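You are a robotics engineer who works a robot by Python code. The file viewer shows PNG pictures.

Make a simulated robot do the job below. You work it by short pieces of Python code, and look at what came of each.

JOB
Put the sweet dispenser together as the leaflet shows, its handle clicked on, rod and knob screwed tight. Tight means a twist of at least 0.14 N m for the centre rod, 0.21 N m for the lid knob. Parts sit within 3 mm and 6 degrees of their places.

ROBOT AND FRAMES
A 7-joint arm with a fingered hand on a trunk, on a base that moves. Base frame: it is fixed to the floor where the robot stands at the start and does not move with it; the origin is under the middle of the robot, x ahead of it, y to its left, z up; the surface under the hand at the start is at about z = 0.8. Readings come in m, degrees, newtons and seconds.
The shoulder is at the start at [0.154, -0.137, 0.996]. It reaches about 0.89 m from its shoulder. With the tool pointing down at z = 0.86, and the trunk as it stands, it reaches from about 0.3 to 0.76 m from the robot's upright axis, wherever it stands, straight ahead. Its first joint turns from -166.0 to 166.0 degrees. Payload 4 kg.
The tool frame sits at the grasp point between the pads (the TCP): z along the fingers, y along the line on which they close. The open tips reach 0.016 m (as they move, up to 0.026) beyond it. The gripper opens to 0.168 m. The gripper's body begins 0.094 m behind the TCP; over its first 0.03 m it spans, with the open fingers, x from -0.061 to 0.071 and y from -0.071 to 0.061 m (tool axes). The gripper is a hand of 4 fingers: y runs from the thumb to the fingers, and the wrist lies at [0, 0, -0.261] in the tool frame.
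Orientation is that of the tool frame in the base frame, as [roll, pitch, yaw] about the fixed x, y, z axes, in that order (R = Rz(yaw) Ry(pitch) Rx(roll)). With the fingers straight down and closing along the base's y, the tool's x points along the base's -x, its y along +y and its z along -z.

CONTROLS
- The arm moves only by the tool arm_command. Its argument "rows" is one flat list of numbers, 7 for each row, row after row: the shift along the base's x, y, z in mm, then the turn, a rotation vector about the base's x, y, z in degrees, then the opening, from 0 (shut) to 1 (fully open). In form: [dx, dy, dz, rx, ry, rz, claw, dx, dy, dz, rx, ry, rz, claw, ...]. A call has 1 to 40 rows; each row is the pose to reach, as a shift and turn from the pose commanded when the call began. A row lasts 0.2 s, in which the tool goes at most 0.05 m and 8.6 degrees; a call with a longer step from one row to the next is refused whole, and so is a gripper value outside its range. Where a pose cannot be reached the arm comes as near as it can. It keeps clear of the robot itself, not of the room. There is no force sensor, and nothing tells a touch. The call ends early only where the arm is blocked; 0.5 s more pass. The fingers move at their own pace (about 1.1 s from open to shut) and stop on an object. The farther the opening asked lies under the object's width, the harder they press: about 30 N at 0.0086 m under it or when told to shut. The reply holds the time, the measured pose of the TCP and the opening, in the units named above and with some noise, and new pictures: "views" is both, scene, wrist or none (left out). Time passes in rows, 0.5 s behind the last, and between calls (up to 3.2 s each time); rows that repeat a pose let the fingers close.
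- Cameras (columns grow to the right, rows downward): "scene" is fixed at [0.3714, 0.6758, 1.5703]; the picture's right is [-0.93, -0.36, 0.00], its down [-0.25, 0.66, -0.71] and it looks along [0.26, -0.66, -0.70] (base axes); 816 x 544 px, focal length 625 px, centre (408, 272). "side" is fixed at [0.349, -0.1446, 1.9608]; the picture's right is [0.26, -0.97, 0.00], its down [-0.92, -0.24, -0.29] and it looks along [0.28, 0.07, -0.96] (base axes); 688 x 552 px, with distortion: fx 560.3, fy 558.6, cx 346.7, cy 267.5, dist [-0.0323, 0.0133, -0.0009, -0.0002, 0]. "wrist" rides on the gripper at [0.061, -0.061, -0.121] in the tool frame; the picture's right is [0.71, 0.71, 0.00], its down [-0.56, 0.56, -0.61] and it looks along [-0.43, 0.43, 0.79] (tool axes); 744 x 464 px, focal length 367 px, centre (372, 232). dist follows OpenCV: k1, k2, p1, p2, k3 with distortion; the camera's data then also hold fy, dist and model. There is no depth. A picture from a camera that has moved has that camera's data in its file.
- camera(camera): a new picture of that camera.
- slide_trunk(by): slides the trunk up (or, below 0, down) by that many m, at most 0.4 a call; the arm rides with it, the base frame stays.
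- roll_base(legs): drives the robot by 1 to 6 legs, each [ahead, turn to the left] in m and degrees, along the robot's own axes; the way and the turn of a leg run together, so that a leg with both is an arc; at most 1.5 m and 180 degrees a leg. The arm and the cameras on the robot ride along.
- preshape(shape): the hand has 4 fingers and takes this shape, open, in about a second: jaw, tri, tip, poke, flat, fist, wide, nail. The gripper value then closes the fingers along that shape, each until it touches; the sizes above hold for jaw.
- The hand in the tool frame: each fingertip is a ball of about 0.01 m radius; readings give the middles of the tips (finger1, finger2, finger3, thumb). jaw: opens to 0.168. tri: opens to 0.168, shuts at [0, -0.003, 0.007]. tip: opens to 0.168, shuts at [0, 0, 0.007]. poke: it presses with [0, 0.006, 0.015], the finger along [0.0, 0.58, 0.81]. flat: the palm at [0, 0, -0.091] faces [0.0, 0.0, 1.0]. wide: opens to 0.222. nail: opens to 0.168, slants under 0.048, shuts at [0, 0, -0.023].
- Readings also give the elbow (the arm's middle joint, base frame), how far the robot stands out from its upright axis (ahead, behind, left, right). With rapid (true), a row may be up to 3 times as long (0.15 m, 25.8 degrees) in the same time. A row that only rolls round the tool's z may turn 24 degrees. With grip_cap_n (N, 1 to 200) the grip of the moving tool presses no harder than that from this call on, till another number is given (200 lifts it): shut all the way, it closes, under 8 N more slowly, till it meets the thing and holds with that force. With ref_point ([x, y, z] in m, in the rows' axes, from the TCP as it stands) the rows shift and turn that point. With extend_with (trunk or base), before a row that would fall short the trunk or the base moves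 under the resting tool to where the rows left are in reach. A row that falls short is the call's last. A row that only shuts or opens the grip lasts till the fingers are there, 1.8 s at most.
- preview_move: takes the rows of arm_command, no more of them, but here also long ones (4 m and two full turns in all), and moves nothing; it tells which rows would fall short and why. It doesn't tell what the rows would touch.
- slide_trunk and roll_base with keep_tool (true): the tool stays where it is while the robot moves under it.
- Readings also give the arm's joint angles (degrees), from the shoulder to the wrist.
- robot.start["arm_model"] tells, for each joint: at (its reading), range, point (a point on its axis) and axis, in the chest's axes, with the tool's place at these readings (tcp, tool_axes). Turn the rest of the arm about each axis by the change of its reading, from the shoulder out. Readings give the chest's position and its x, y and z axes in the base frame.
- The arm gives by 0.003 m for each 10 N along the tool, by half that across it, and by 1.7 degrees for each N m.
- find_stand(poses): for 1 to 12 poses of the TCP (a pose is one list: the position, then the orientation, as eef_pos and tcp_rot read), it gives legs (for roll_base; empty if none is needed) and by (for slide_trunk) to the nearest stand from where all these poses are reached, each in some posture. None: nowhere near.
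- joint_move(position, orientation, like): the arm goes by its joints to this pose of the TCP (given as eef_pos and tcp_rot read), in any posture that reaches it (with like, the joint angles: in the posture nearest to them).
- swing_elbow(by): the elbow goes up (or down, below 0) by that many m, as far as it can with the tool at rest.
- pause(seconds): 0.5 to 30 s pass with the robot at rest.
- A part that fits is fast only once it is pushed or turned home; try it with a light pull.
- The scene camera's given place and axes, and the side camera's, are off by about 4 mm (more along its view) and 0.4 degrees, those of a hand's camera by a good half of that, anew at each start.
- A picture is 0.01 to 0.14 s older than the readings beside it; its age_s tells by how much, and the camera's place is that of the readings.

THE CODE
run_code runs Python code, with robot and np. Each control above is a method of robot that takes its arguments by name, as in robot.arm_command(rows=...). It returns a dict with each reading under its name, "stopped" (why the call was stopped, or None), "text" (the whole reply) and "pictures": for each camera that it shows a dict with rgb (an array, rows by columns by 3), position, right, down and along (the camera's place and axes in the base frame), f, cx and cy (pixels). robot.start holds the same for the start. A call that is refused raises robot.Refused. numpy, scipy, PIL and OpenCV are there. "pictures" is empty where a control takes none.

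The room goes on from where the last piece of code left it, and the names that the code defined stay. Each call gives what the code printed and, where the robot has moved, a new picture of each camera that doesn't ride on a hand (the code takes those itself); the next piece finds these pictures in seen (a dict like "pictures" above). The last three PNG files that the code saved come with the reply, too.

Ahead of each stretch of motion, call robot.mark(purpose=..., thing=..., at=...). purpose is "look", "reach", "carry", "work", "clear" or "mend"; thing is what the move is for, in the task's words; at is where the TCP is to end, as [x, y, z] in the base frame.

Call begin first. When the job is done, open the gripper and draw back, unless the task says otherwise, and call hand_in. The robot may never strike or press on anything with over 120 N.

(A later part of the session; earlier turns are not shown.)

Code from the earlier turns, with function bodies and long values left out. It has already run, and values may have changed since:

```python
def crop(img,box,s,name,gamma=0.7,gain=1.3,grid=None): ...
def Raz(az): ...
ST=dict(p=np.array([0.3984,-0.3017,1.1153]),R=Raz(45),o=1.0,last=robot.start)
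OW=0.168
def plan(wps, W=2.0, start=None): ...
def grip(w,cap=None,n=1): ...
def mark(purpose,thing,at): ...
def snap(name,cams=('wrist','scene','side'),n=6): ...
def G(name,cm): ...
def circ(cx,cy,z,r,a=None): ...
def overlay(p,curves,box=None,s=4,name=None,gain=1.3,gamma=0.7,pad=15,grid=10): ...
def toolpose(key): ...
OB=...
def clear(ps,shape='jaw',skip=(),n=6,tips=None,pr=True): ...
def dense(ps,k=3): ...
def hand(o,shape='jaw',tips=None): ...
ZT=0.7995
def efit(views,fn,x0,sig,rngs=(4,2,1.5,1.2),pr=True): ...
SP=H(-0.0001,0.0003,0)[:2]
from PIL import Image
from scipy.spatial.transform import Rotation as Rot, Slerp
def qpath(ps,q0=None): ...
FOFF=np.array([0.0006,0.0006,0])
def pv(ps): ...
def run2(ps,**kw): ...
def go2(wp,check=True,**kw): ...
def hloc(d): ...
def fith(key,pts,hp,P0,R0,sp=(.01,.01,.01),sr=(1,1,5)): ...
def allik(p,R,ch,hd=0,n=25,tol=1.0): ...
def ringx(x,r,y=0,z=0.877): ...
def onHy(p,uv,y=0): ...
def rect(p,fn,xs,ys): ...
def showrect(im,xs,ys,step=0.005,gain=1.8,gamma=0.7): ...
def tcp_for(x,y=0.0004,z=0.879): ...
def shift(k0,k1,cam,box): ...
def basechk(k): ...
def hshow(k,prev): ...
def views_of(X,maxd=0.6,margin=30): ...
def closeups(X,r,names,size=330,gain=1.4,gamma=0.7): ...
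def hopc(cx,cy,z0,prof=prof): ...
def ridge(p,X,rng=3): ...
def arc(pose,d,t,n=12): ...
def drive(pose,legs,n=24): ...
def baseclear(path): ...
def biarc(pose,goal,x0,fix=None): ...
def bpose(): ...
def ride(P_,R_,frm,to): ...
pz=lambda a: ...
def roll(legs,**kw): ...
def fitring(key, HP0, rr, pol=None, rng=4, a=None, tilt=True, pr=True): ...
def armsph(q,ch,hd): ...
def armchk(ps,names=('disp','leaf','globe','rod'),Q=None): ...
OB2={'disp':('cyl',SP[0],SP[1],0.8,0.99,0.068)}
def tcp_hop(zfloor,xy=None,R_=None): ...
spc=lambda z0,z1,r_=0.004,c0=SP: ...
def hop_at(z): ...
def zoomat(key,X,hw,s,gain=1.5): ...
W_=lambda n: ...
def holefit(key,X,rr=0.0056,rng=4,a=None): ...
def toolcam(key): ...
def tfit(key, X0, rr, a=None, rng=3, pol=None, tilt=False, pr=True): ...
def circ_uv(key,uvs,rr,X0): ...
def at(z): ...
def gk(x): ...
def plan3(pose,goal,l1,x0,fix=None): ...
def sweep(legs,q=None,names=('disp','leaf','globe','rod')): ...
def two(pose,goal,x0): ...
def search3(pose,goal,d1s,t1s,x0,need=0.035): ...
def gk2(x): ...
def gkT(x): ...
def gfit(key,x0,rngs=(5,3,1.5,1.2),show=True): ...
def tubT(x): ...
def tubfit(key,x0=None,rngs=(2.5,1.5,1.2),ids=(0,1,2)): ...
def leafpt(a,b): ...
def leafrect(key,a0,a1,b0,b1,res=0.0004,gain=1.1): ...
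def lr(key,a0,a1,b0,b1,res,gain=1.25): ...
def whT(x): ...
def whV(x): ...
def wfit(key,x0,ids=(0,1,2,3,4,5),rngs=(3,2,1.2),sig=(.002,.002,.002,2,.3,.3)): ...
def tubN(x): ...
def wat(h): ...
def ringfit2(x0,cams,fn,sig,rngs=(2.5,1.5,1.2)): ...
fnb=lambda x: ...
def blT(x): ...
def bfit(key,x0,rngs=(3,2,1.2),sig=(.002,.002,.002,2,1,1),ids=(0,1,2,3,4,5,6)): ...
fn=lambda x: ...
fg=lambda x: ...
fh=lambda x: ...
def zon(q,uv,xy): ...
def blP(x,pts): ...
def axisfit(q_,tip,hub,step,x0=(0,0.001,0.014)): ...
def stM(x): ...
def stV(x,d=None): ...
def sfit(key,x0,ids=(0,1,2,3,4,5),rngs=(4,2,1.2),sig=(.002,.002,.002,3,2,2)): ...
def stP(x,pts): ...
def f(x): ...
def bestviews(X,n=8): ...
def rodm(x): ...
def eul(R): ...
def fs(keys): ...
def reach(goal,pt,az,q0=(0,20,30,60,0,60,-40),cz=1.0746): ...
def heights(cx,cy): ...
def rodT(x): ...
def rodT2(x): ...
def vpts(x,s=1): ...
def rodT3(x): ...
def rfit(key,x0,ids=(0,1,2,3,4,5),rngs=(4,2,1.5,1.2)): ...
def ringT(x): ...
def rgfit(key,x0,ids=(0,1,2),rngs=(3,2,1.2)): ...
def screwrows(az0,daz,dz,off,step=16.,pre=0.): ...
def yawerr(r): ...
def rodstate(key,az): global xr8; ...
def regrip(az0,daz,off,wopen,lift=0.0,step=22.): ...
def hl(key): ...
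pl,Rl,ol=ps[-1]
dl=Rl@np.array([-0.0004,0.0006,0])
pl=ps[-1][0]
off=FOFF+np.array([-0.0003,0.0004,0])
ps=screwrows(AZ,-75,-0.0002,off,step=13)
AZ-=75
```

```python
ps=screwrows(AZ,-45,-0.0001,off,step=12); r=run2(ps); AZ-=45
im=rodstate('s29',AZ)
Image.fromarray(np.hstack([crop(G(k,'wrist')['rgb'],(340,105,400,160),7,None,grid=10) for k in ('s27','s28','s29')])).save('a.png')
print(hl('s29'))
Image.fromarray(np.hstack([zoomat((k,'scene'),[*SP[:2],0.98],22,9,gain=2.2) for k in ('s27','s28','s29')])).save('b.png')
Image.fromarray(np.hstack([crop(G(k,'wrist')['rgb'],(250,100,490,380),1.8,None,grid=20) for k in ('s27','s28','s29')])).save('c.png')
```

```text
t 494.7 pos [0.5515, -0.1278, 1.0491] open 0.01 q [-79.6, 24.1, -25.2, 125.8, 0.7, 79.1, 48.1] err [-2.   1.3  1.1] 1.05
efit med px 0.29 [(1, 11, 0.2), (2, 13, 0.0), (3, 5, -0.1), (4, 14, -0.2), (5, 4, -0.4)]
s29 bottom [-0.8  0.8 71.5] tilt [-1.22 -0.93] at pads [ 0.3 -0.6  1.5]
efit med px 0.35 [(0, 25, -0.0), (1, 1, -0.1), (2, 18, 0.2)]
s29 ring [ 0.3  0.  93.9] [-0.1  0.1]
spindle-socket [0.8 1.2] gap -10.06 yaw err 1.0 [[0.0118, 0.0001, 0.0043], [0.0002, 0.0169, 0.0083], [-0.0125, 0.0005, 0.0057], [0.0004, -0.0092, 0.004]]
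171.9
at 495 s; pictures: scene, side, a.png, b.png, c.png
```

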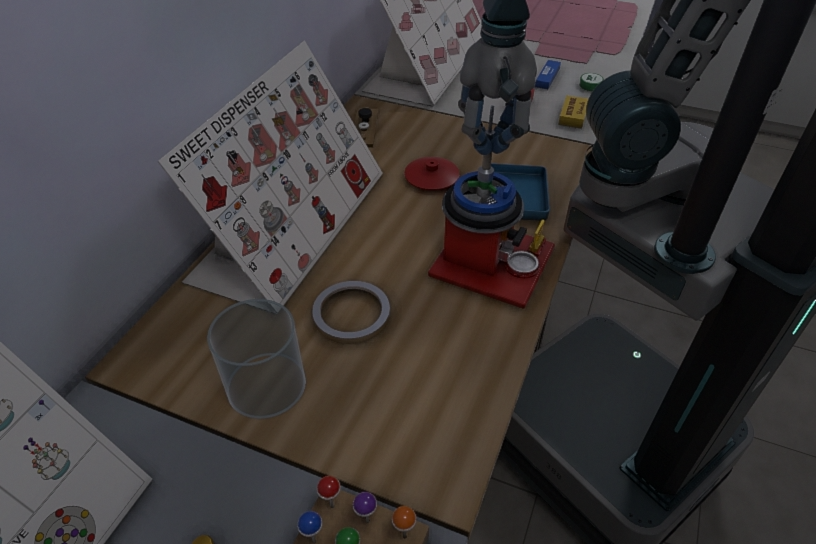

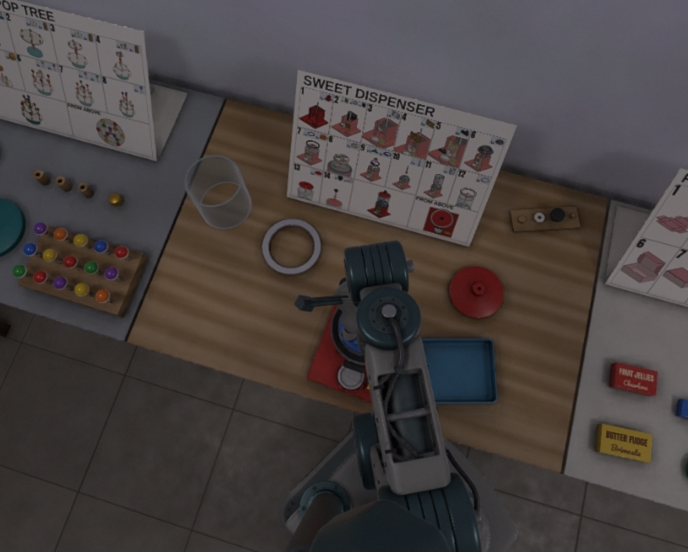

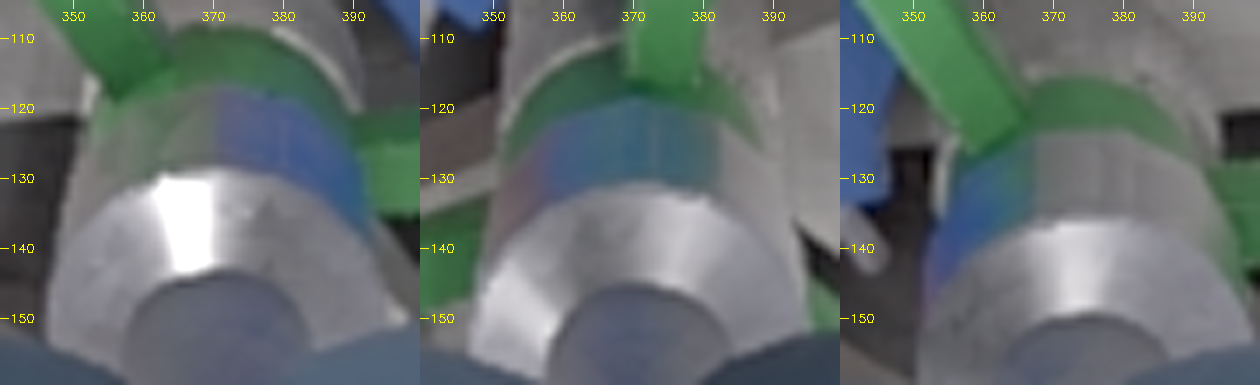

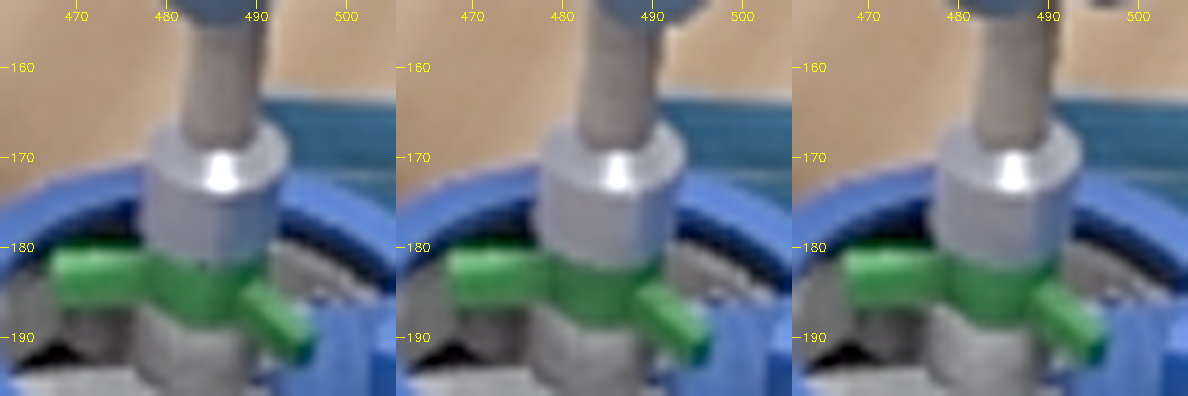

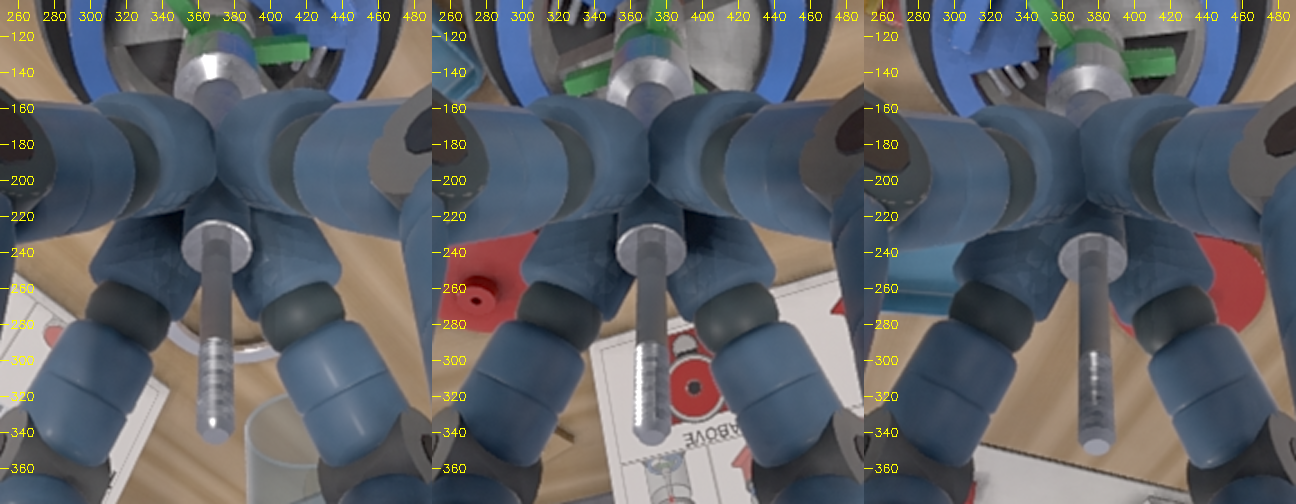

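```python
p0=ST['p'].copy(); R0=ST['R']
mark('clear','centre rod',p0+[0,0,0.10])
r=run2([(p0,R0,0.04/OW)]*3); print('yaw err free',yawerr(r))
r=go2([(p0+[0,0,0.03],Raz(AZ+10),0.07,0.6),(p0+[0,0,0.10],Raz(AZ+45),0.15,0.7)]); AZ+=45
snap('t0')
OB['rod']=('cyl',SP[0],SP[1],0.97,1.1045,0.007); OB2['rod']=OB['rod']
Image.fromarray(crop(G('t0','wrist')['rgb'],(250,0,490,250),3.5,None,grid=20)).save('a.png')
S=hand(0.116); print(np.c_[np.hypot(S[:,0],S[:,1])-S[:,3],S[:,2:]][S[:,4]==0].round(4))
```

```text
t 496.3 pos [0.5526, -0.1291, 1.0505] open 0.0398 q [-79.5, 24.5, -25.0, 125.5, 0.0, 79.4, 49.1] err [-0.9 -0.   2.5] 0.32
yaw err free 0.29999992384555996
t 498.4 pos [0.5536, -0.1293, 1.15] open 0.1485 q [-71.3, 10.3, -23.8, 104.4, -0.4, 99.5, 10.4] err [ 0.1 -0.2  2. ] 0.24
[[ 0.027  -0.1075  0.012   0.    ]
 [ 0.0326 -0.1     0.012   0.    ]
 [ 0.0382 -0.0925  0.012   0.    ]
 [ 0.0438 -0.085   0.012   0.    ]
 [ 0.0494 -0.0775  0.012   0.    ]
 [ 0.055  -0.07    0.012   0.    ]
 [ 0.0605 -0.0625  0.012   0.    ]
 [ 0.0646 -0.055   0.0135  0.    ]
 [ 0.0667 -0.0475  0.0102  0.    ]
 [ 0.0656 -0.0407  0.0102  0.    ]
 [ 0.0645 -0.0339  0.0102  0.    ]
 [ 0.0634 -0.0271  0.0102  0.    ]
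 [ 0.0623 -0.0203  0.0102  0.    ]
 [ 0.0611 -0.0135  0.0102  0.    ]
 [ 0.0587 -0.0066  0.0115  0.    ]
 [ 0.0576  0.0002  0.0115  0.    ]
 [ 0.0578  0.007   0.0102  0.    ]]
at 498 s; pictures: scene, side, a.png
```

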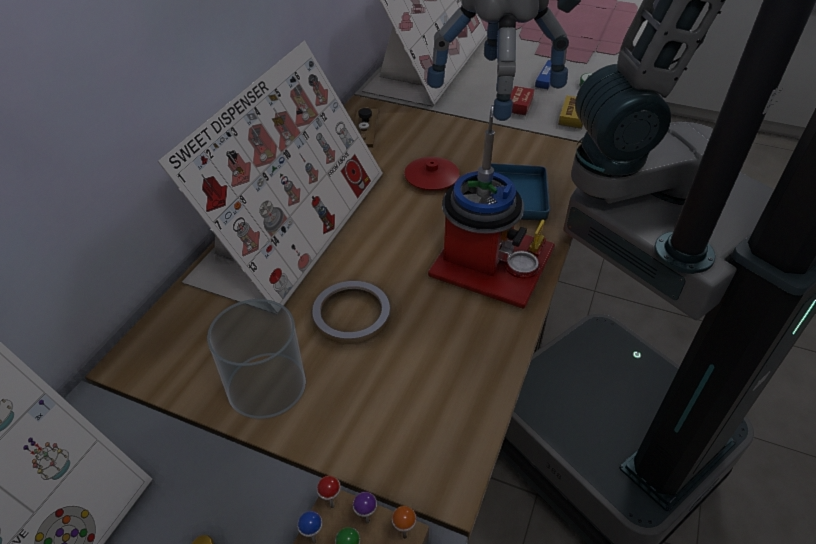

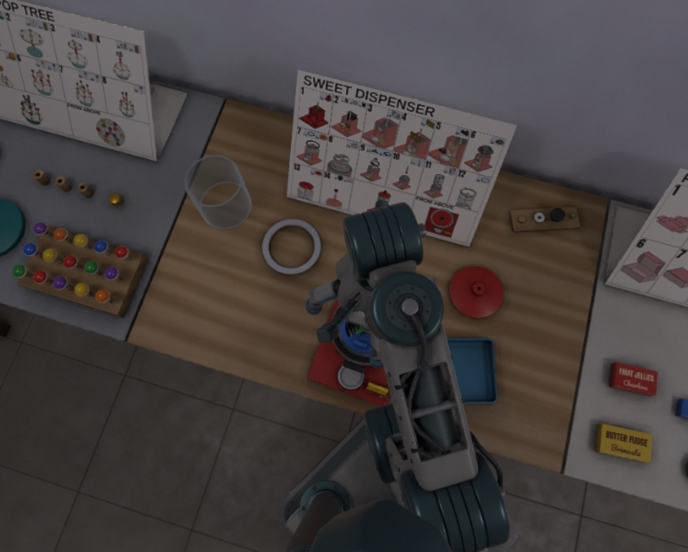

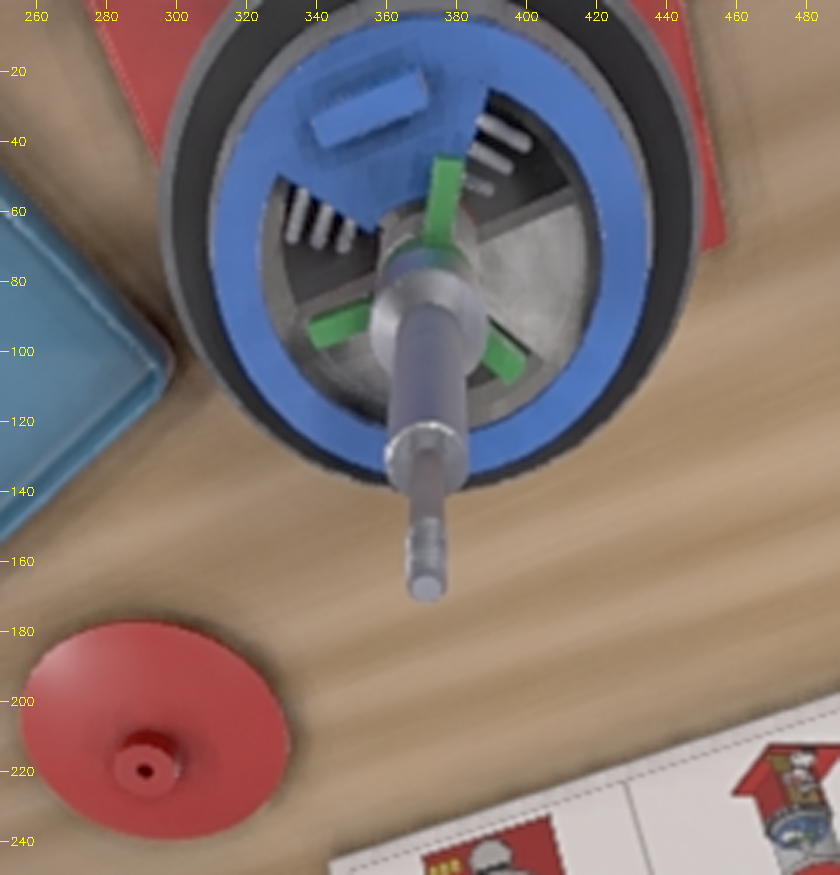

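```python
pose=bpose(); Gl=np.array([0.769,0.2505]); res=[]
def j1of(p): return p[:2]+0.06*np.array([np.cos(np.radians(p[2])),np.sin(np.radians(p[2]))])
for d1 in np.arange(-0.35,0.01,0.05):
  for t1 in range(-80,41,10):
    pa=drive(pose,[(d1,t1)],8); 
    b=baseclear(pa)
    if b[0]<0.035 or b[1]<-0.004: continue
    for d2 in np.arange(-0.35,0.36,0.05):
      for t2 in range(-20,131,10):
        pb=drive(pa[-1],[(d2,t2)],8); e=pb[-1]; j=j1of(e)
        if np.linalg.norm(j-Gl)>0.68 or np.linalg.norm(j-SP[:2])<0.385: continue
        b2=baseclear(pb)
        if b2[0]<0.035 or b2[1]<-0.004: continue
        res.append((abs(d1)+abs(d2)+(abs(t1)+abs(t2))/250,round(d1,2),t1,round(d2,2),t2,e.round(3).tolist(),round(np.linalg.norm(j-Gl),3),round(np.linalg.norm(j-SP[:2]),3),b,b2))
res.sort(key=lambda t:t[0])
for t in res[:12]: print(t)
```

```text
(np.float64(0.69), np.float64(-0.15), -60, np.float64(-0.3), 0, [0.131, 0.115, -90.7], np.float64(0.668), np.float64(0.462), (np.float64(0.049), np.float64(-0.002)), (np.float64(0.091), np.float64(0.012)))
(np.float64(0.72), np.float64(-0.2), -70, np.float64(-0.2), 10, [0.14, 0.06, -90.7], np.float64(0.678), np.float64(0.435), (np.float64(0.049), np.float64(-0.002)), (np.float64(0.089), np.float64(0.004)))
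(np.float64(0.73), np.float64(-0.25), -70, np.float64(-0.2), 0, [0.138, 0.1, -100.7], np.float64(0.675), np.float64(0.46), (np.float64(0.049), np.float64(-0.002)), (np.float64(0.06), np.float64(0.004)))
(np.float64(0.74), np.float64(-0.2), -60, np.float64(-0.3), 0, [0.108, 0.156, -90.7], np.float64(0.68), np.float64(0.501), (np.float64(0.049), np.float64(-0.002)), (np.float64(0.114), np.float64(0.036)))
(np.float64(0.74), np.float64(-0.15), -60, np.float64(-0.35), 0, [0.132, 0.165, -90.7], np.float64(0.655), np.float64(0.483), (np.float64(0.049), np.float64(-0.002)), (np.float64(0.09), np.float64(0.012)))
(np.float64(0.77), np.float64(-0.2), -70, np.float64(-0.25), 10, [0.145, 0.11, -90.7], np.float64(0.656), np.float64(0.447), (np.float64(0.049), np.float64(-0.002)), (np.float64(0.077), np.float64(0.0)))
(np.float64(0.78), np.float64(-0.25), -70, np.float64(-0.25), 0, [0.147, 0.15, -100.7], np.float64(0.653), np.float64(0.472), (np.float64(0.049), np.float64(-0.002)), (np.float64(0.046), np.float64(-0.004)))
(np.float64(0.78), np.float64(-0.2), -60, np.float64(-0.3), -10, [0.134, 0.155, -100.7], np.float64(0.665), np.float64(0.486), (np.float64(0.049), np.float64(-0.002)), (np.float64(0.059), np.float64(0.009)))
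(np.float64(0.78), np.float64(-0.15), -60, np.float64(-0.35), 10, [0.101, 0.163, -80.7], np.float64(0.674), np.float64(0.501), (np.float64(0.049), np.float64(-0.002)), (np.float64(0.129), np.float64(0.012)))
(np.float64(0.78), np.float64(-0.15), -50, np.float64(-0.35), -20, [0.12, 0.158, -100.7], np.float64(0.677), np.float64(0.5), (np.float64(0.049), np.float64(-0.002)), (np.float64(0.073), np.float64(0.023)))
(np.float64(0.79), np.float64(-0.2), -60, np.float64(-0.35), 0, [0.108, 0.206, -90.7], np.float64(0.67), np.float64(0.524), (np.float64(0.049), np.float64(-0.002)), (np.float64(0.114), np.float64(0.036)))
(np.float64(0.81), np.float64(-0.2), -70, np.float64(-0.25), 20, [0.123, 0.11, -80.7], np.float64(0.667), np.float64(0.458), (np.float64(0.049), np.float64(-0.002)), (np.float64(0.113), np.float64(0.009)))
at 498 s; pictures: none, as the robot has not moved
```

```python
def relb(e,X): j=j1of(np.array(e)); return np.degrees(np.arctan2(X[1]-j[1],X[0]-j[0]))-e[2]
for t in [t for t in res if relb(t[5],Gl)<62][:10]: print([np.round(v,3).tolist() if not isinstance(v,tuple) else np.round(v,3).tolist() for v in t],round(relb(t[5],Gl)))
```

```text
[0.85, -0.25, 0, 0.2, 100, [0.149, -0.124, 69.3], 0.679, 0.39, [0.049, -0.002], [0.174, 0.059]] -41
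[0.88, -0.2, 0, 0.2, 120, [0.17, -0.127, 89.3], 0.677, 0.389, [0.049, -0.002], [0.139, 0.033]] -61
[0.9, -0.3, -10, 0.2, 90, [0.134, -0.122, 49.3], 0.68, 0.385, [0.049, -0.002], [0.201, 0.058]] -21
[0.9, -0.25, 30, 0.25, 70, [0.154, -0.111, 69.3], 0.668, 0.387, [0.049, -0.002], [0.184, 0.058]] -42
[0.9, -0.25, 40, 0.25, 60, [0.142, -0.113, 69.3], 0.68, 0.398, [0.049, -0.002], [0.192, 0.07]] -42
[0.91, -0.3, 10, 0.25, 80, [0.145, -0.104, 59.3], 0.666, 0.386, [0.049, -0.002], [0.208, 0.054]] -32
[0.91, -0.3, 20, 0.25, 70, [0.132, -0.108, 59.3], 0.679, 0.398, [0.049, -0.002], [0.213, 0.067]] -32
[0.92, -0.35, 0, 0.25, 80, [0.124, -0.094, 49.3], 0.676, 0.399, [0.049, -0.002], [0.234, 0.069]] -23
[0.93, -0.2, 30, 0.25, 90, [0.168, -0.099, 89.3], 0.666, 0.396, [0.049, -0.002], [0.149, 0.036]] -64
[0.93, -0.2, 40, 0.25, 80, [0.155, -0.099, 89.3], 0.678, 0.409, [0.049, -0.002], [0.156, 0.049]] -64
at 498 s; pictures: none, as the robot has not moved
```

```python
gM=np.array([0.132,-0.10,48.])
lg=biarc(bpose(),gM,[-0.32,5,0.26,75],fix=lambda v:v[1]); sweep(lg,names=('disp','leaf','globe','rod'))
j=j1of(gM); print(np.linalg.norm(j-Gl),np.linalg.norm(j-SP[:2]))
mark('reach','clear globe',[0.769,0.2505,0.906])
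r=roll([lg[0]])
lg2=biarc(bpose(),gM,[0.1,30,0.15,45]); print(lg2, drive(bpose(),[lg[1]])[-1])
```

```text
legs [[-0.3433, -0.0], [0.2516, 78.7]] base/chest clear (np.float64(0.049), np.float64(-0.002)) {'disp': np.float64(0.068), 'leaf': np.float64(0.319), 'globe': np.float64(0.373), 'rod': np.float64(0.055)} tcp end [0.025 0.281 1.152] x range -0.1 0.2
0.6706819179688309 0.389372697900402
t 500.9 None base [-0.0955, -0.1335, -30.3] tcp [0.2562, 0.0486, 1.1497] [-179.9, 0.1, 110.3] q [-71.4, 10.3, -23.8, 104.4, -0.3, 99.5, 10.6] open 0.1491
[[0.1244, 38.2], [0.1244, 40.1]] [ 0.13392203 -0.09695786 48.4       ]
at 501 s; pictures: scene, side
```

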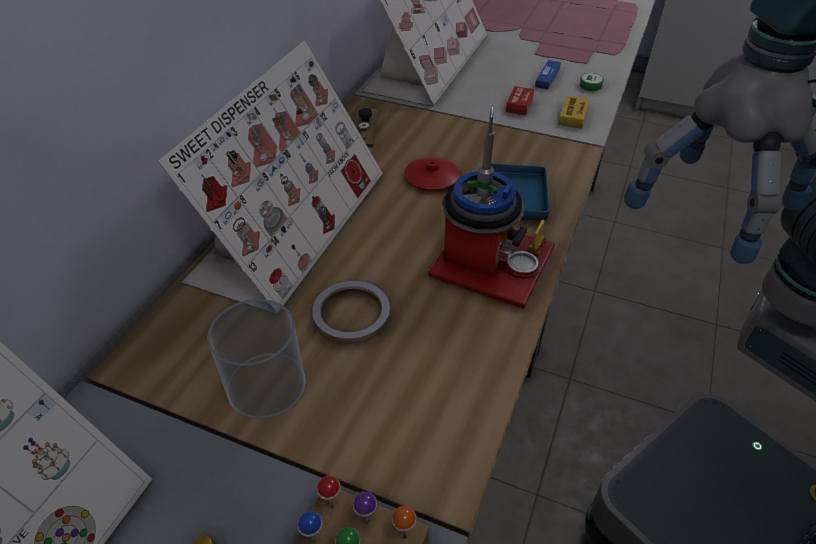

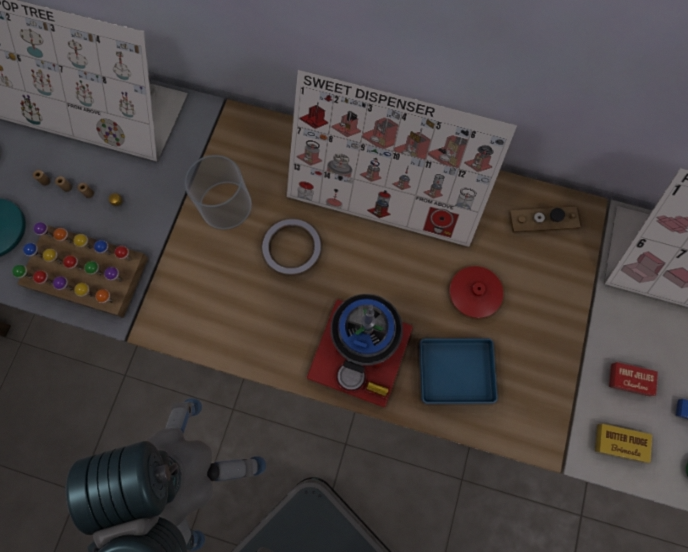

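```python
snap('ref10',cams=('scene','side'),n=8)
r=roll([[0.2495,78.3]])
j=j1of(bpose()); print(np.linalg.norm(j-Gl),np.linalg.norm(j-SP[:2]))
def tube(x):
    cx,cy,zt,ro=x[:4]; return [circ(cx,cy,zt,ro),circ(cx,cy,ZT,ro),circ(cx,cy,zt,ro-0.003)]
ims=[overlay(G('ref10',cm),tube([0.769,0.2505,0.926,0.058]),s=5,pad=12,gain=1.8)[:640] for cm in('scene','side')]
Image.fromarray(ims[0]).save('a.png'); Image.fromarray(ims[1]).save('b.png')
Image.fromarray(np.hstack([zoomat(('ref10','scene'),[0.71,0.076,0.81],48,6,gain=2),zoomat(('ref10','side'),[0.71,0.076,0.81],48,6,gain=1.8)])).save('c.png')
```

```text
t 504.6 None base [0.1362, -0.0979, 48.8] tcp [0.0233, 0.2809, 1.1508] [-179.8, 0.1, -170.6] q [-71.4, 10.3, -23.9, 104.5, -0.3, 99.5, 10.7] open 0.1491
0.6662906232608375 0.38636204897011095
at 505 s; pictures: scene, side, a.png, b.png, c.png
```

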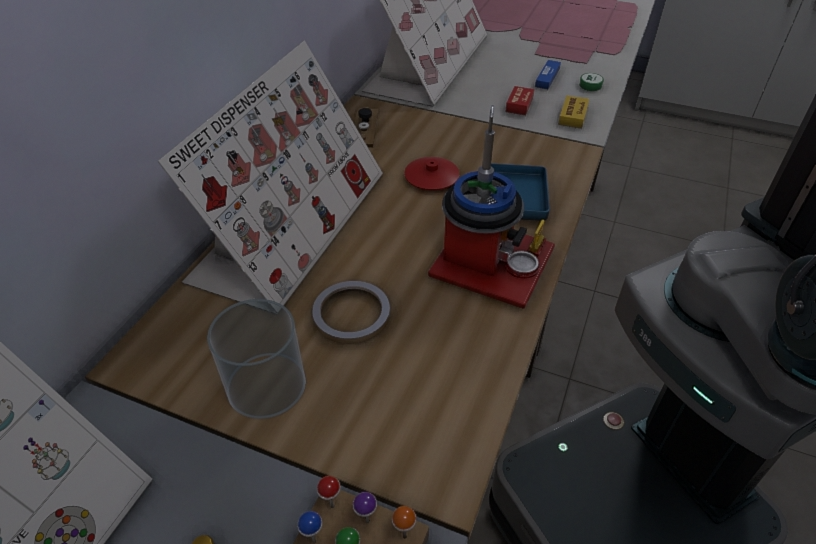

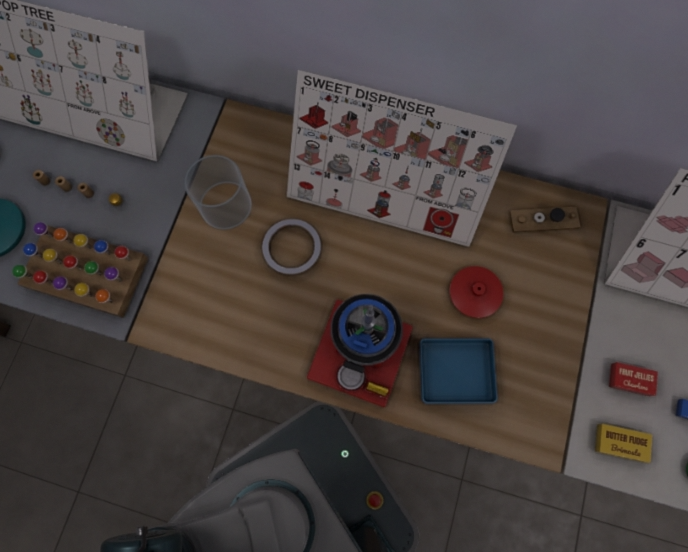

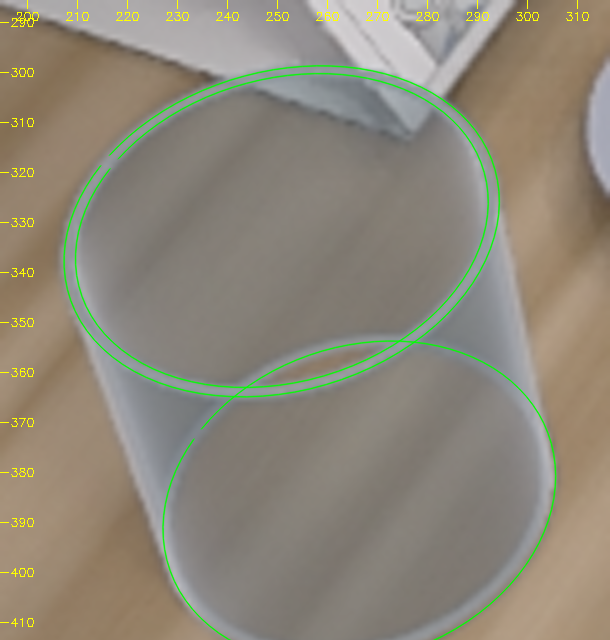

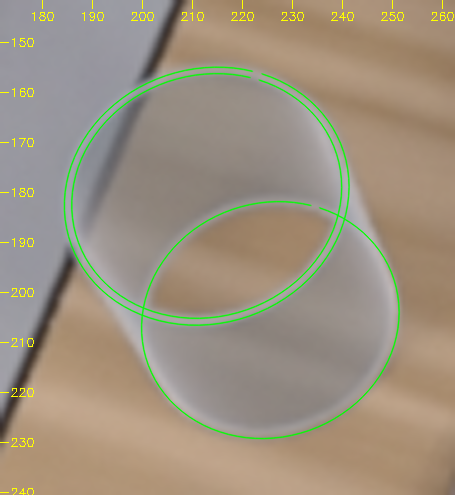

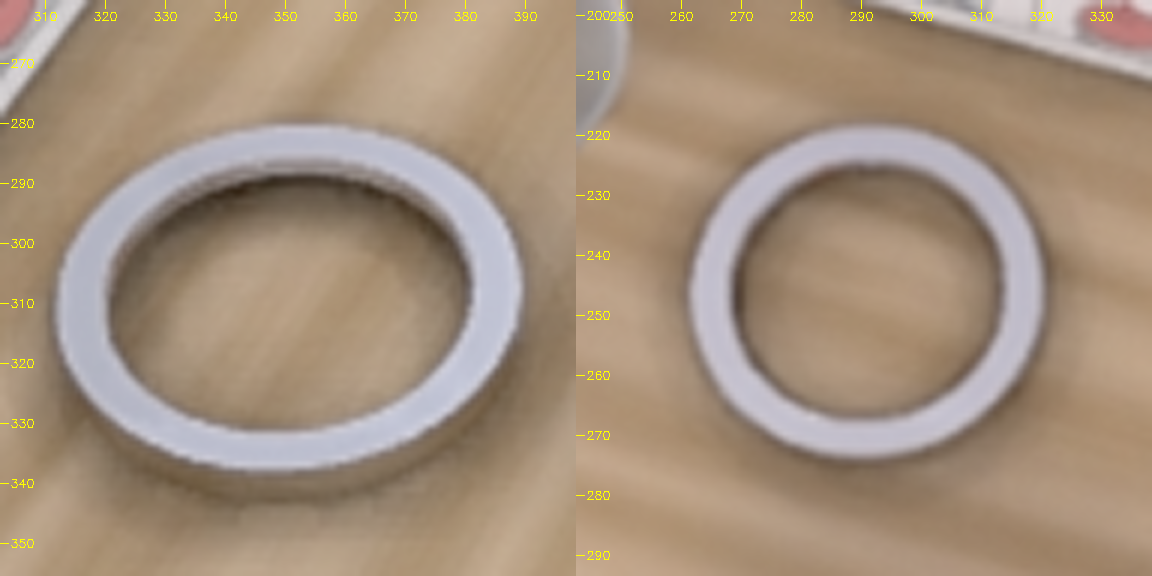

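```python
AZ=28.; hov=np.array([0.769,0.2505,0.965])-Raz(AZ)@FOFF
wp=[([0.28,0.32,1.14],Raz(46),0.15,0.9),([0.55,0.29,1.08],Raz(36),0.15,0.9),([0.735,0.256,1.0],Raz(AZ),0.15,0.8),(hov,Raz(AZ),0.15,0.5)]
ps=plan(wp); clear(dense(ps)); armchk(ps,names=('disp','leaf','leaf2','rod'))
r=go2(wp)
snap('t1')
def tubeT(x):
    cx,cy,zt,ax,ay=x[:5]; ro,ri,hh=(x[5:8] if len(x)>5 else GD); R_=Rot.from_rotvec(np.radians([ax,ay,0])).as_matrix(); o=np.array([cx,cy,zt])
    cur=[circ(0,0,0,ro),circ(0,0,0,ri),circ(0,0,hh,ro),circ(0,0,hh,ri)]
    return [o+cv@R_.T for cv in cur]
GD=[0.058,0.055,0.1265]
overlay(toolcam('t1'),tubeT([0,0,0.039,0,0]),box=(150,0,600,330),s=2.6,name='a.png',grid=20)
Image.fromarray(crop(G('t1','wrist')['rgb'],(150,0,600,330),2.6,None,grid=20)).save('b.png')
```

```text
clear: globe 30.9(r71,f1), leaf2 103.9(r71,f1), leaf 108.8(r71,f2), topring 135.7(r71,f3), table 148.3(r71,f0), lolli 149.3(r67,f0)
arm: {'disp': (152, 23, 5), 'leaf': (214, 23, 15), 'leaf2': (178, 23, 15), 'rod': (191, 23, 8)} ik err 0.0 margin [ 94. 116.  57.  40.  82.  15. 123.] end [ 12.  14.  47.  50.  -0.  83. -49.]
t 510.1 pos [0.7705, 0.2504, 0.9633] open 0.1491 q [12.2, 12.4, 46.6, 51.3, 0.2, 82.1, -49.2] err [ 1.1  0.6 -1.7] 0.14
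at 510 s; pictures: scene, side, a.png, b.png
```

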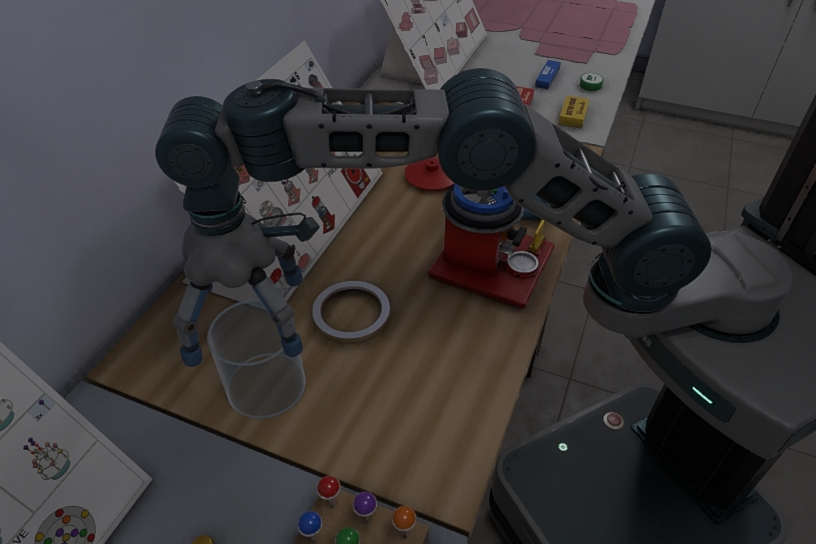

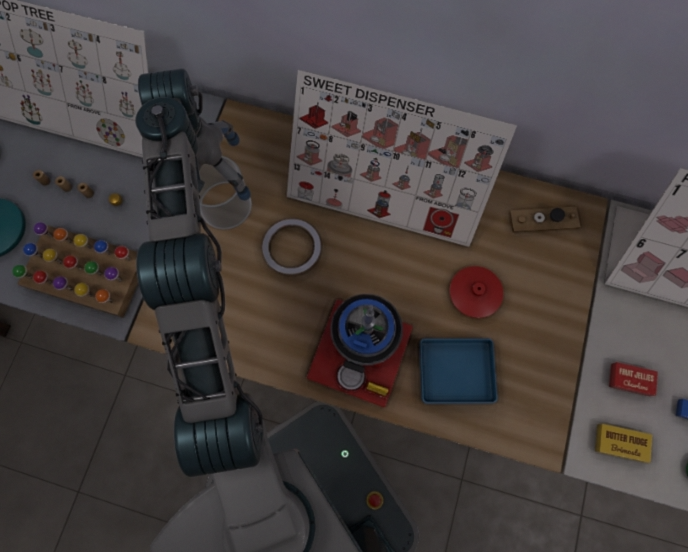

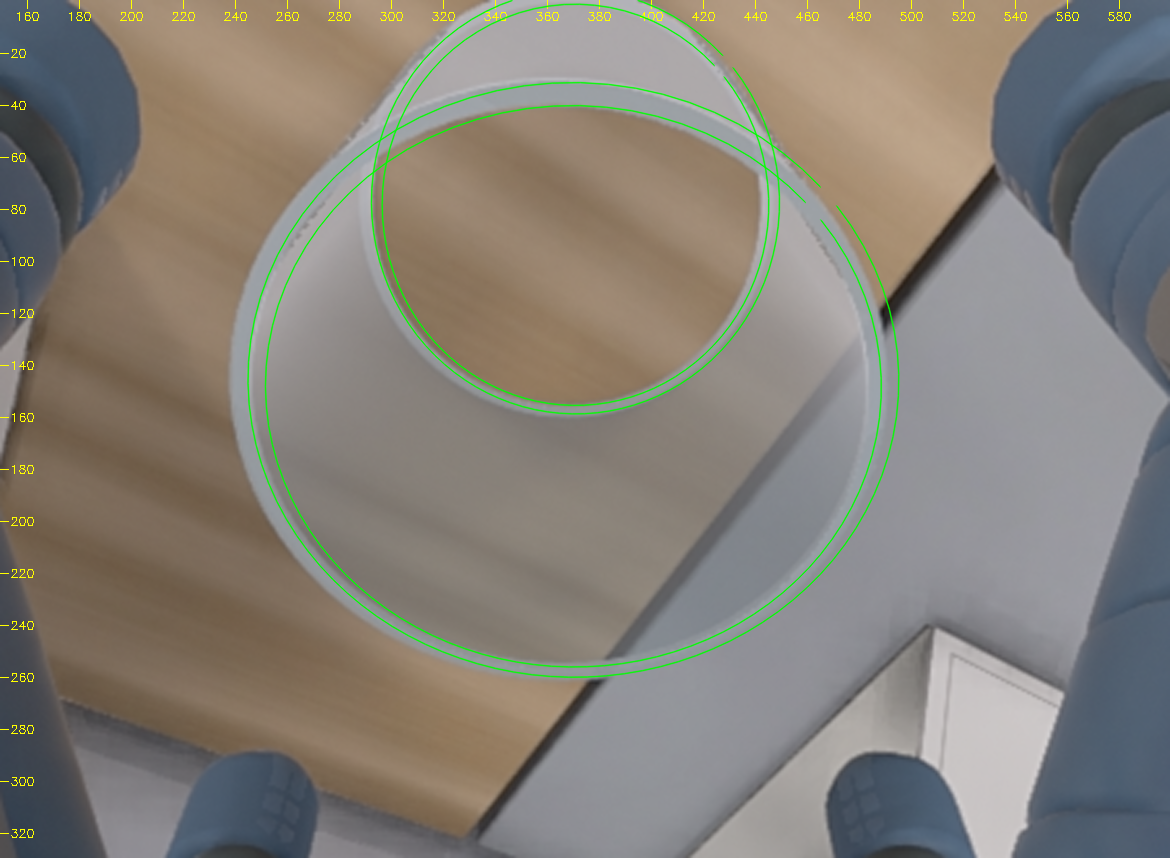

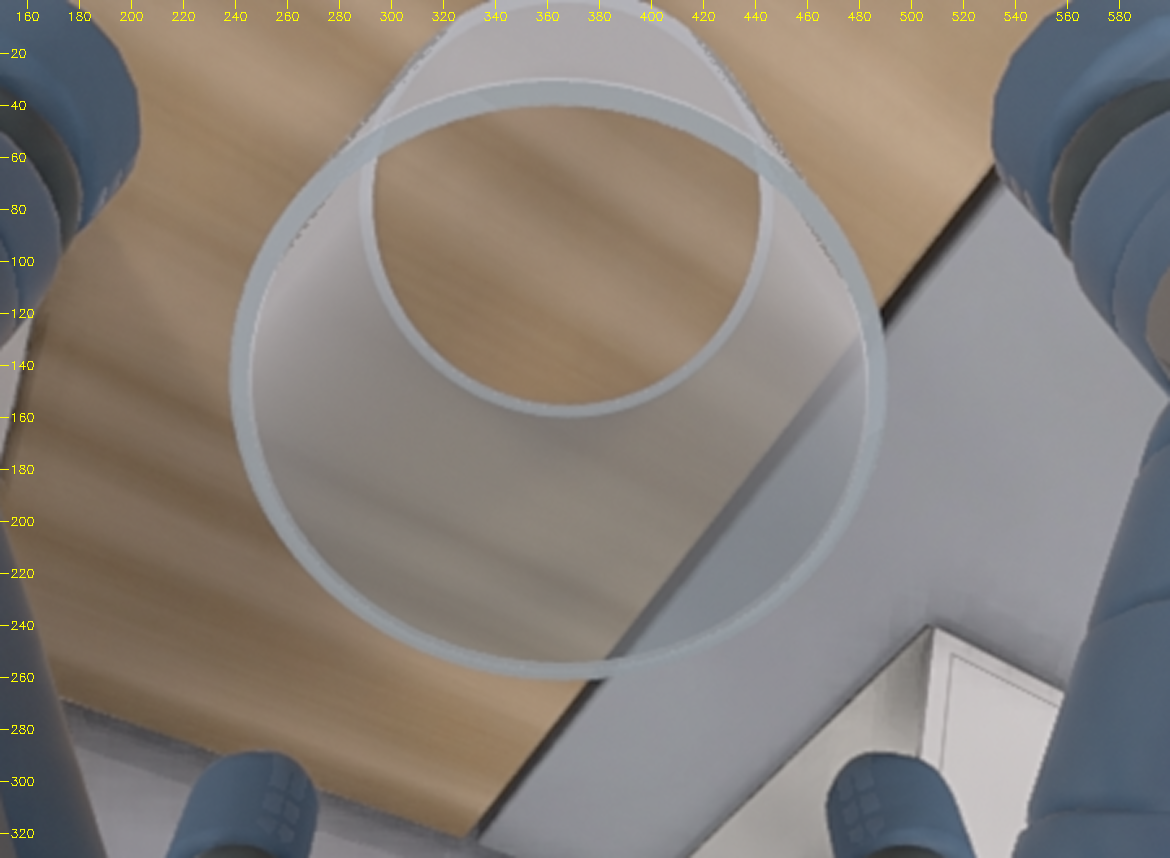

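```python
tc=toolcam('t1')
x=efit([(tc,[0,1,2,3])],tubeT,[-0.002,-0.002,0.0375,0,0,0.0583,0.055,0.1265],[.002,.002,.0015,.3,.3,.001,.001,.002],rngs=(2.5,2,1.5,1.2)); print((x*[1e3,1e3,1e3,1,1,1e3,1e3,1e3]).round(2))
overlay(tc,tubeT(x),box=(220,0,510,280),s=3.6,name='a.png',grid=20)
Pt,Rt=toolpose(('t1','wrist')); print(Pt+Rt@(x[:3]+FOFF)); xt1=x
```

```text
efit med px 0.24 [(0, 84, 0.0), (1, 53, -0.2), (2, 66, -0.3), (3, 80, 0.2)]
[ -1.75  -1.99  38.19   0.13   0.19  58.33  54.9  125.22]
[0.77087765 0.24939457 0.92732241]
at 510 s; pictures: a.png
```

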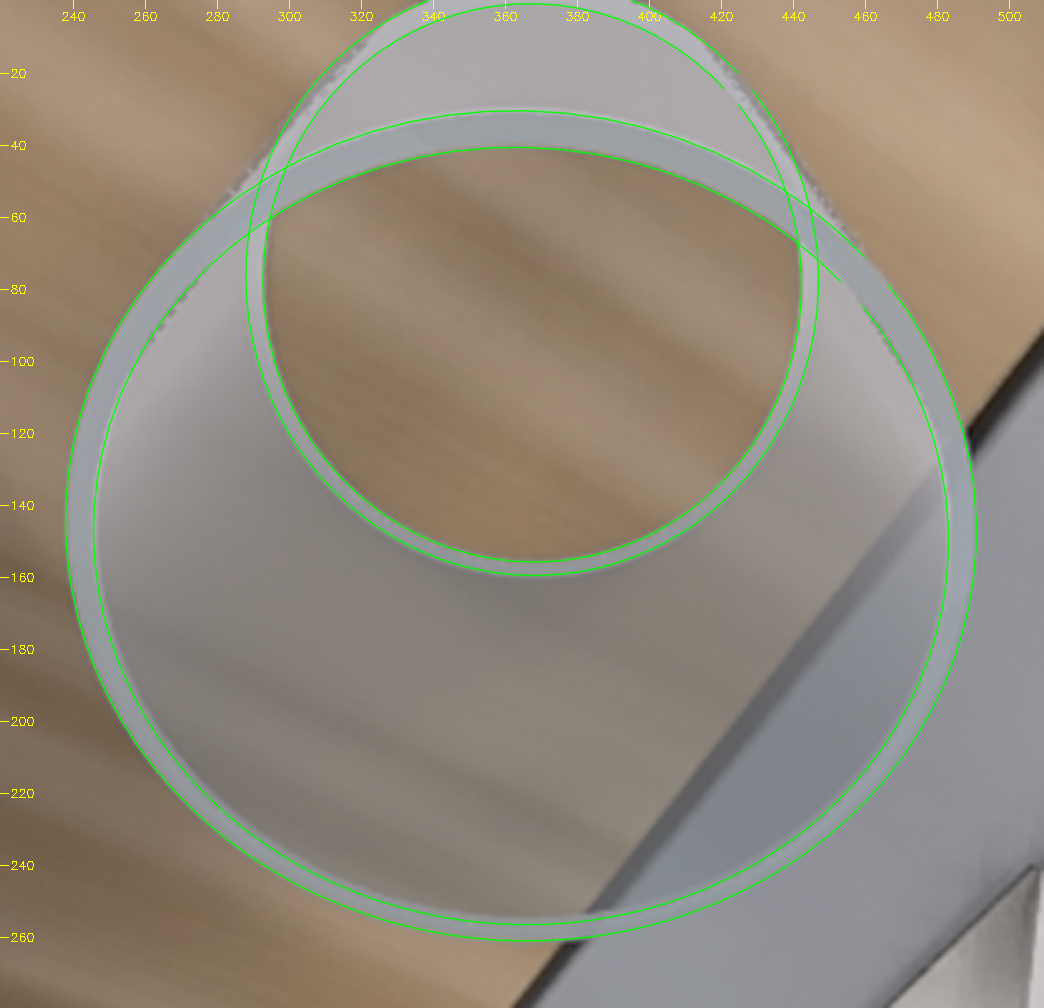

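```python
GD=[0.0583,0.055,0.1258]
d=Rt@np.array([-0.00175,-0.002,0]); d[2]=0
p1=ST['p']+d+[0,0,-0.058]
mark('reach','clear globe',p1)
r=go2([(ST['p']+d+[0,0,-0.025],None,0.146,0.4),(p1,None,0.134,0.3)])
r=grip(0.10,cap=12,n=2)
snap('t2',cams=('wrist',))
def gbfit(key,x0,ids=(0,1,2,3),rngs=(2.5,2,1.5,1.2)):
    tc=toolcam(key); x=efit([(tc,list(ids))],tubeT,x0,[.002,.002,.002,1,1],rngs=rngs); R_=Rot.from_rotvec(np.radians([x[3],x[4],0])).as_matrix(); b=x[:3]+R_@[0,0,GD[2]]
    print(key,'top',(x[:3]*1e3).round(1),'tilt',x[3:5].round(2),'bottom',(b*1e3).round(1)); return x,b,overlay(tc,tubeT(x),box=(150,0,600,400),s=2.4,grid=20)
x,b,im=gbfit('t2',[0,0,-0.02,0,0]); Image.fromarray(im).save('a.png')
```

```text
t 511.5 pos [0.7719, 0.2469, 0.9055] open 0.133 q [11.2, 14.1, 48.8, 58.9, 0.1, 72.2, -49.8] err [ 1.4 -0.4 -1.5] 0.14
t 512.7 pos [0.7718, 0.2472, 0.9056] rot [179.8, 0.0, 163.1] open 0.1085 q [11.2, 14.2, 48.7, 59.1, -0.1, 72.1, -49.8] stopped None err mm [ 1.3 -0.1 -1.4] deg 0.22
tips [[0.065, 0.0, 0.0069], [0.0, 0.0647, 0.0076], [-0.0625, 0.0002, 0.0069], [0.0, -0.0637, 0.006]]
efit med px 0.26 [(0, 66, 0.1), (1, 76, -0.2), (2, 71, -0.6), (3, 88, 0.2)]
t2 top [  0.1   0.8 -20. ] tilt [0.26 0.2 ] bottom [  0.6   0.2 105.8]
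at 513 s; pictures: scene, side, a.png
```

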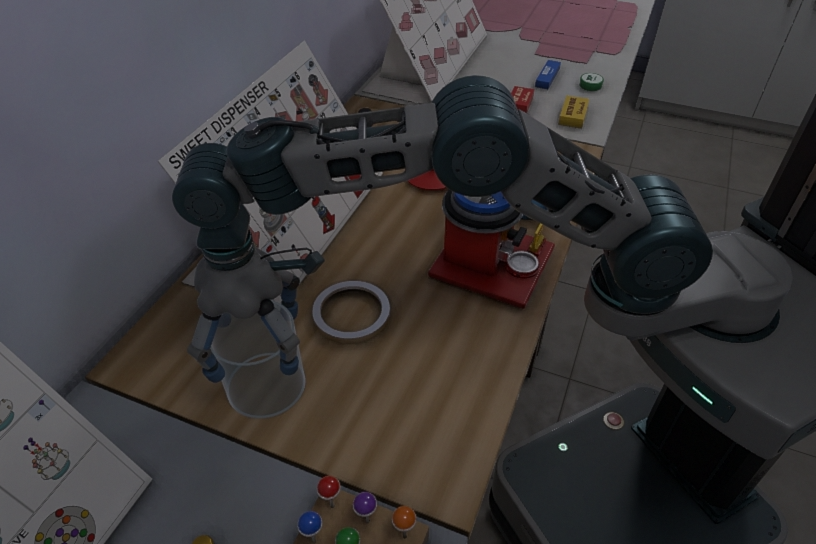

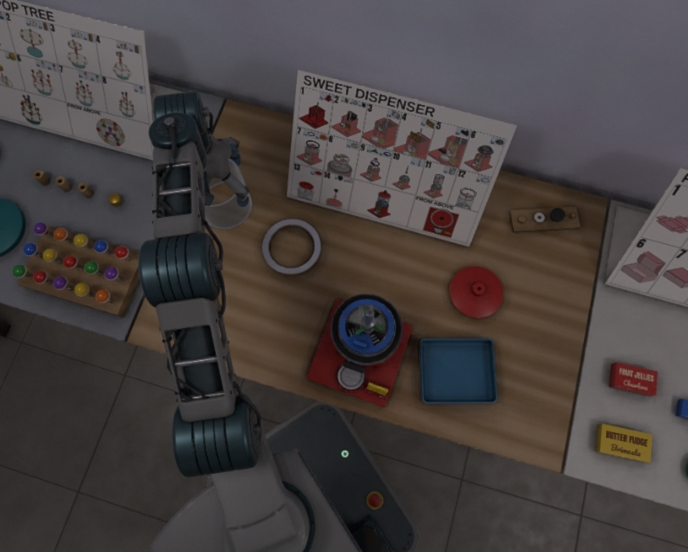

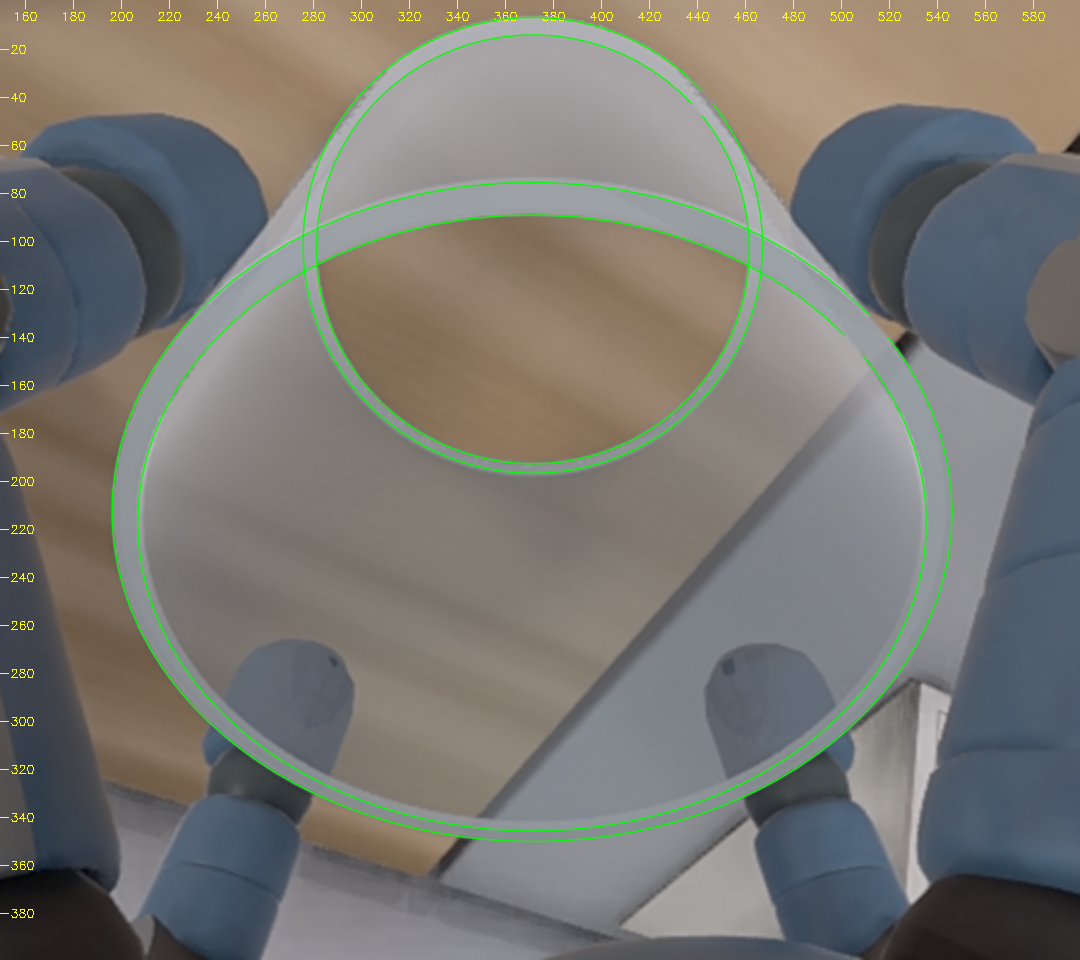

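```python
p0=ST['p'].copy(); AZ2=0.
top=np.array([SP[0],SP[1],1.224])-Raz(AZ2)@FOFF
wp=[(p0+[0,0,0.03],None,None,0.3),([0.735,0.21,1.02],Raz(24),None,0.7),([0.66,0.09,1.14],Raz(15),None,0.7),([0.60,-0.02,1.218],Raz(6),None,0.7),([0.575,-0.075,1.224],Raz(2),None,0.5),(top,Raz(AZ2),None,0.4),(top+[0,0,-0.004],None,None,0.1),(top+[0,0,-0.125],None,None,0.5)]
ps=plan(wp); print(len(ps)); print(pv(ps)); Q=qpath(ps); armchk(ps,names=('disp','leaf','leaf2','rod'),Q=Q)
for p_,R_,o_ in dense(ps)[::2]:
    dd=np.linalg.norm(p_[:2]-SP[:2])
    if 0.035<dd<0.1: print(round(dd,3),round(p_[2]-0.1058-1.1045,4),end=' | ')
clear(dense(ps),skip=('globe',));
```

```text
31
every row is in reach
fingertips at the last pose, as now bent (base frame): [[0.51, -0.081, 1.091], [0.602, -0.081, 1.091], [0.6, -0.172, 1.09], [0.51, -0.172, 1.091]]
arm: {'disp': (101, 30, 5), 'leaf': (428, 30, 15), 'leaf2': (572, 30, 5), 'rod': (144, 30, 5)} ik err 0.0 margin [127.  92.  68.  38.  83.   2.  99.] end [ 34.  43. -16. 108.  -0.  88. -73.]
0.097 0.009 | 0.083 0.011 | 0.069 0.0122 | 0.056 0.0131 | 0.043 0.0137 | clear: rod 42.2(r88,f1), table 91.4(r0,f0), topring 93.4(r0,f3), spindle 107.5(r92,f1), leaf 108.2(r0,f2), stirrer 110.9(r92,f1)
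at 513 s; pictures: scene, side
```

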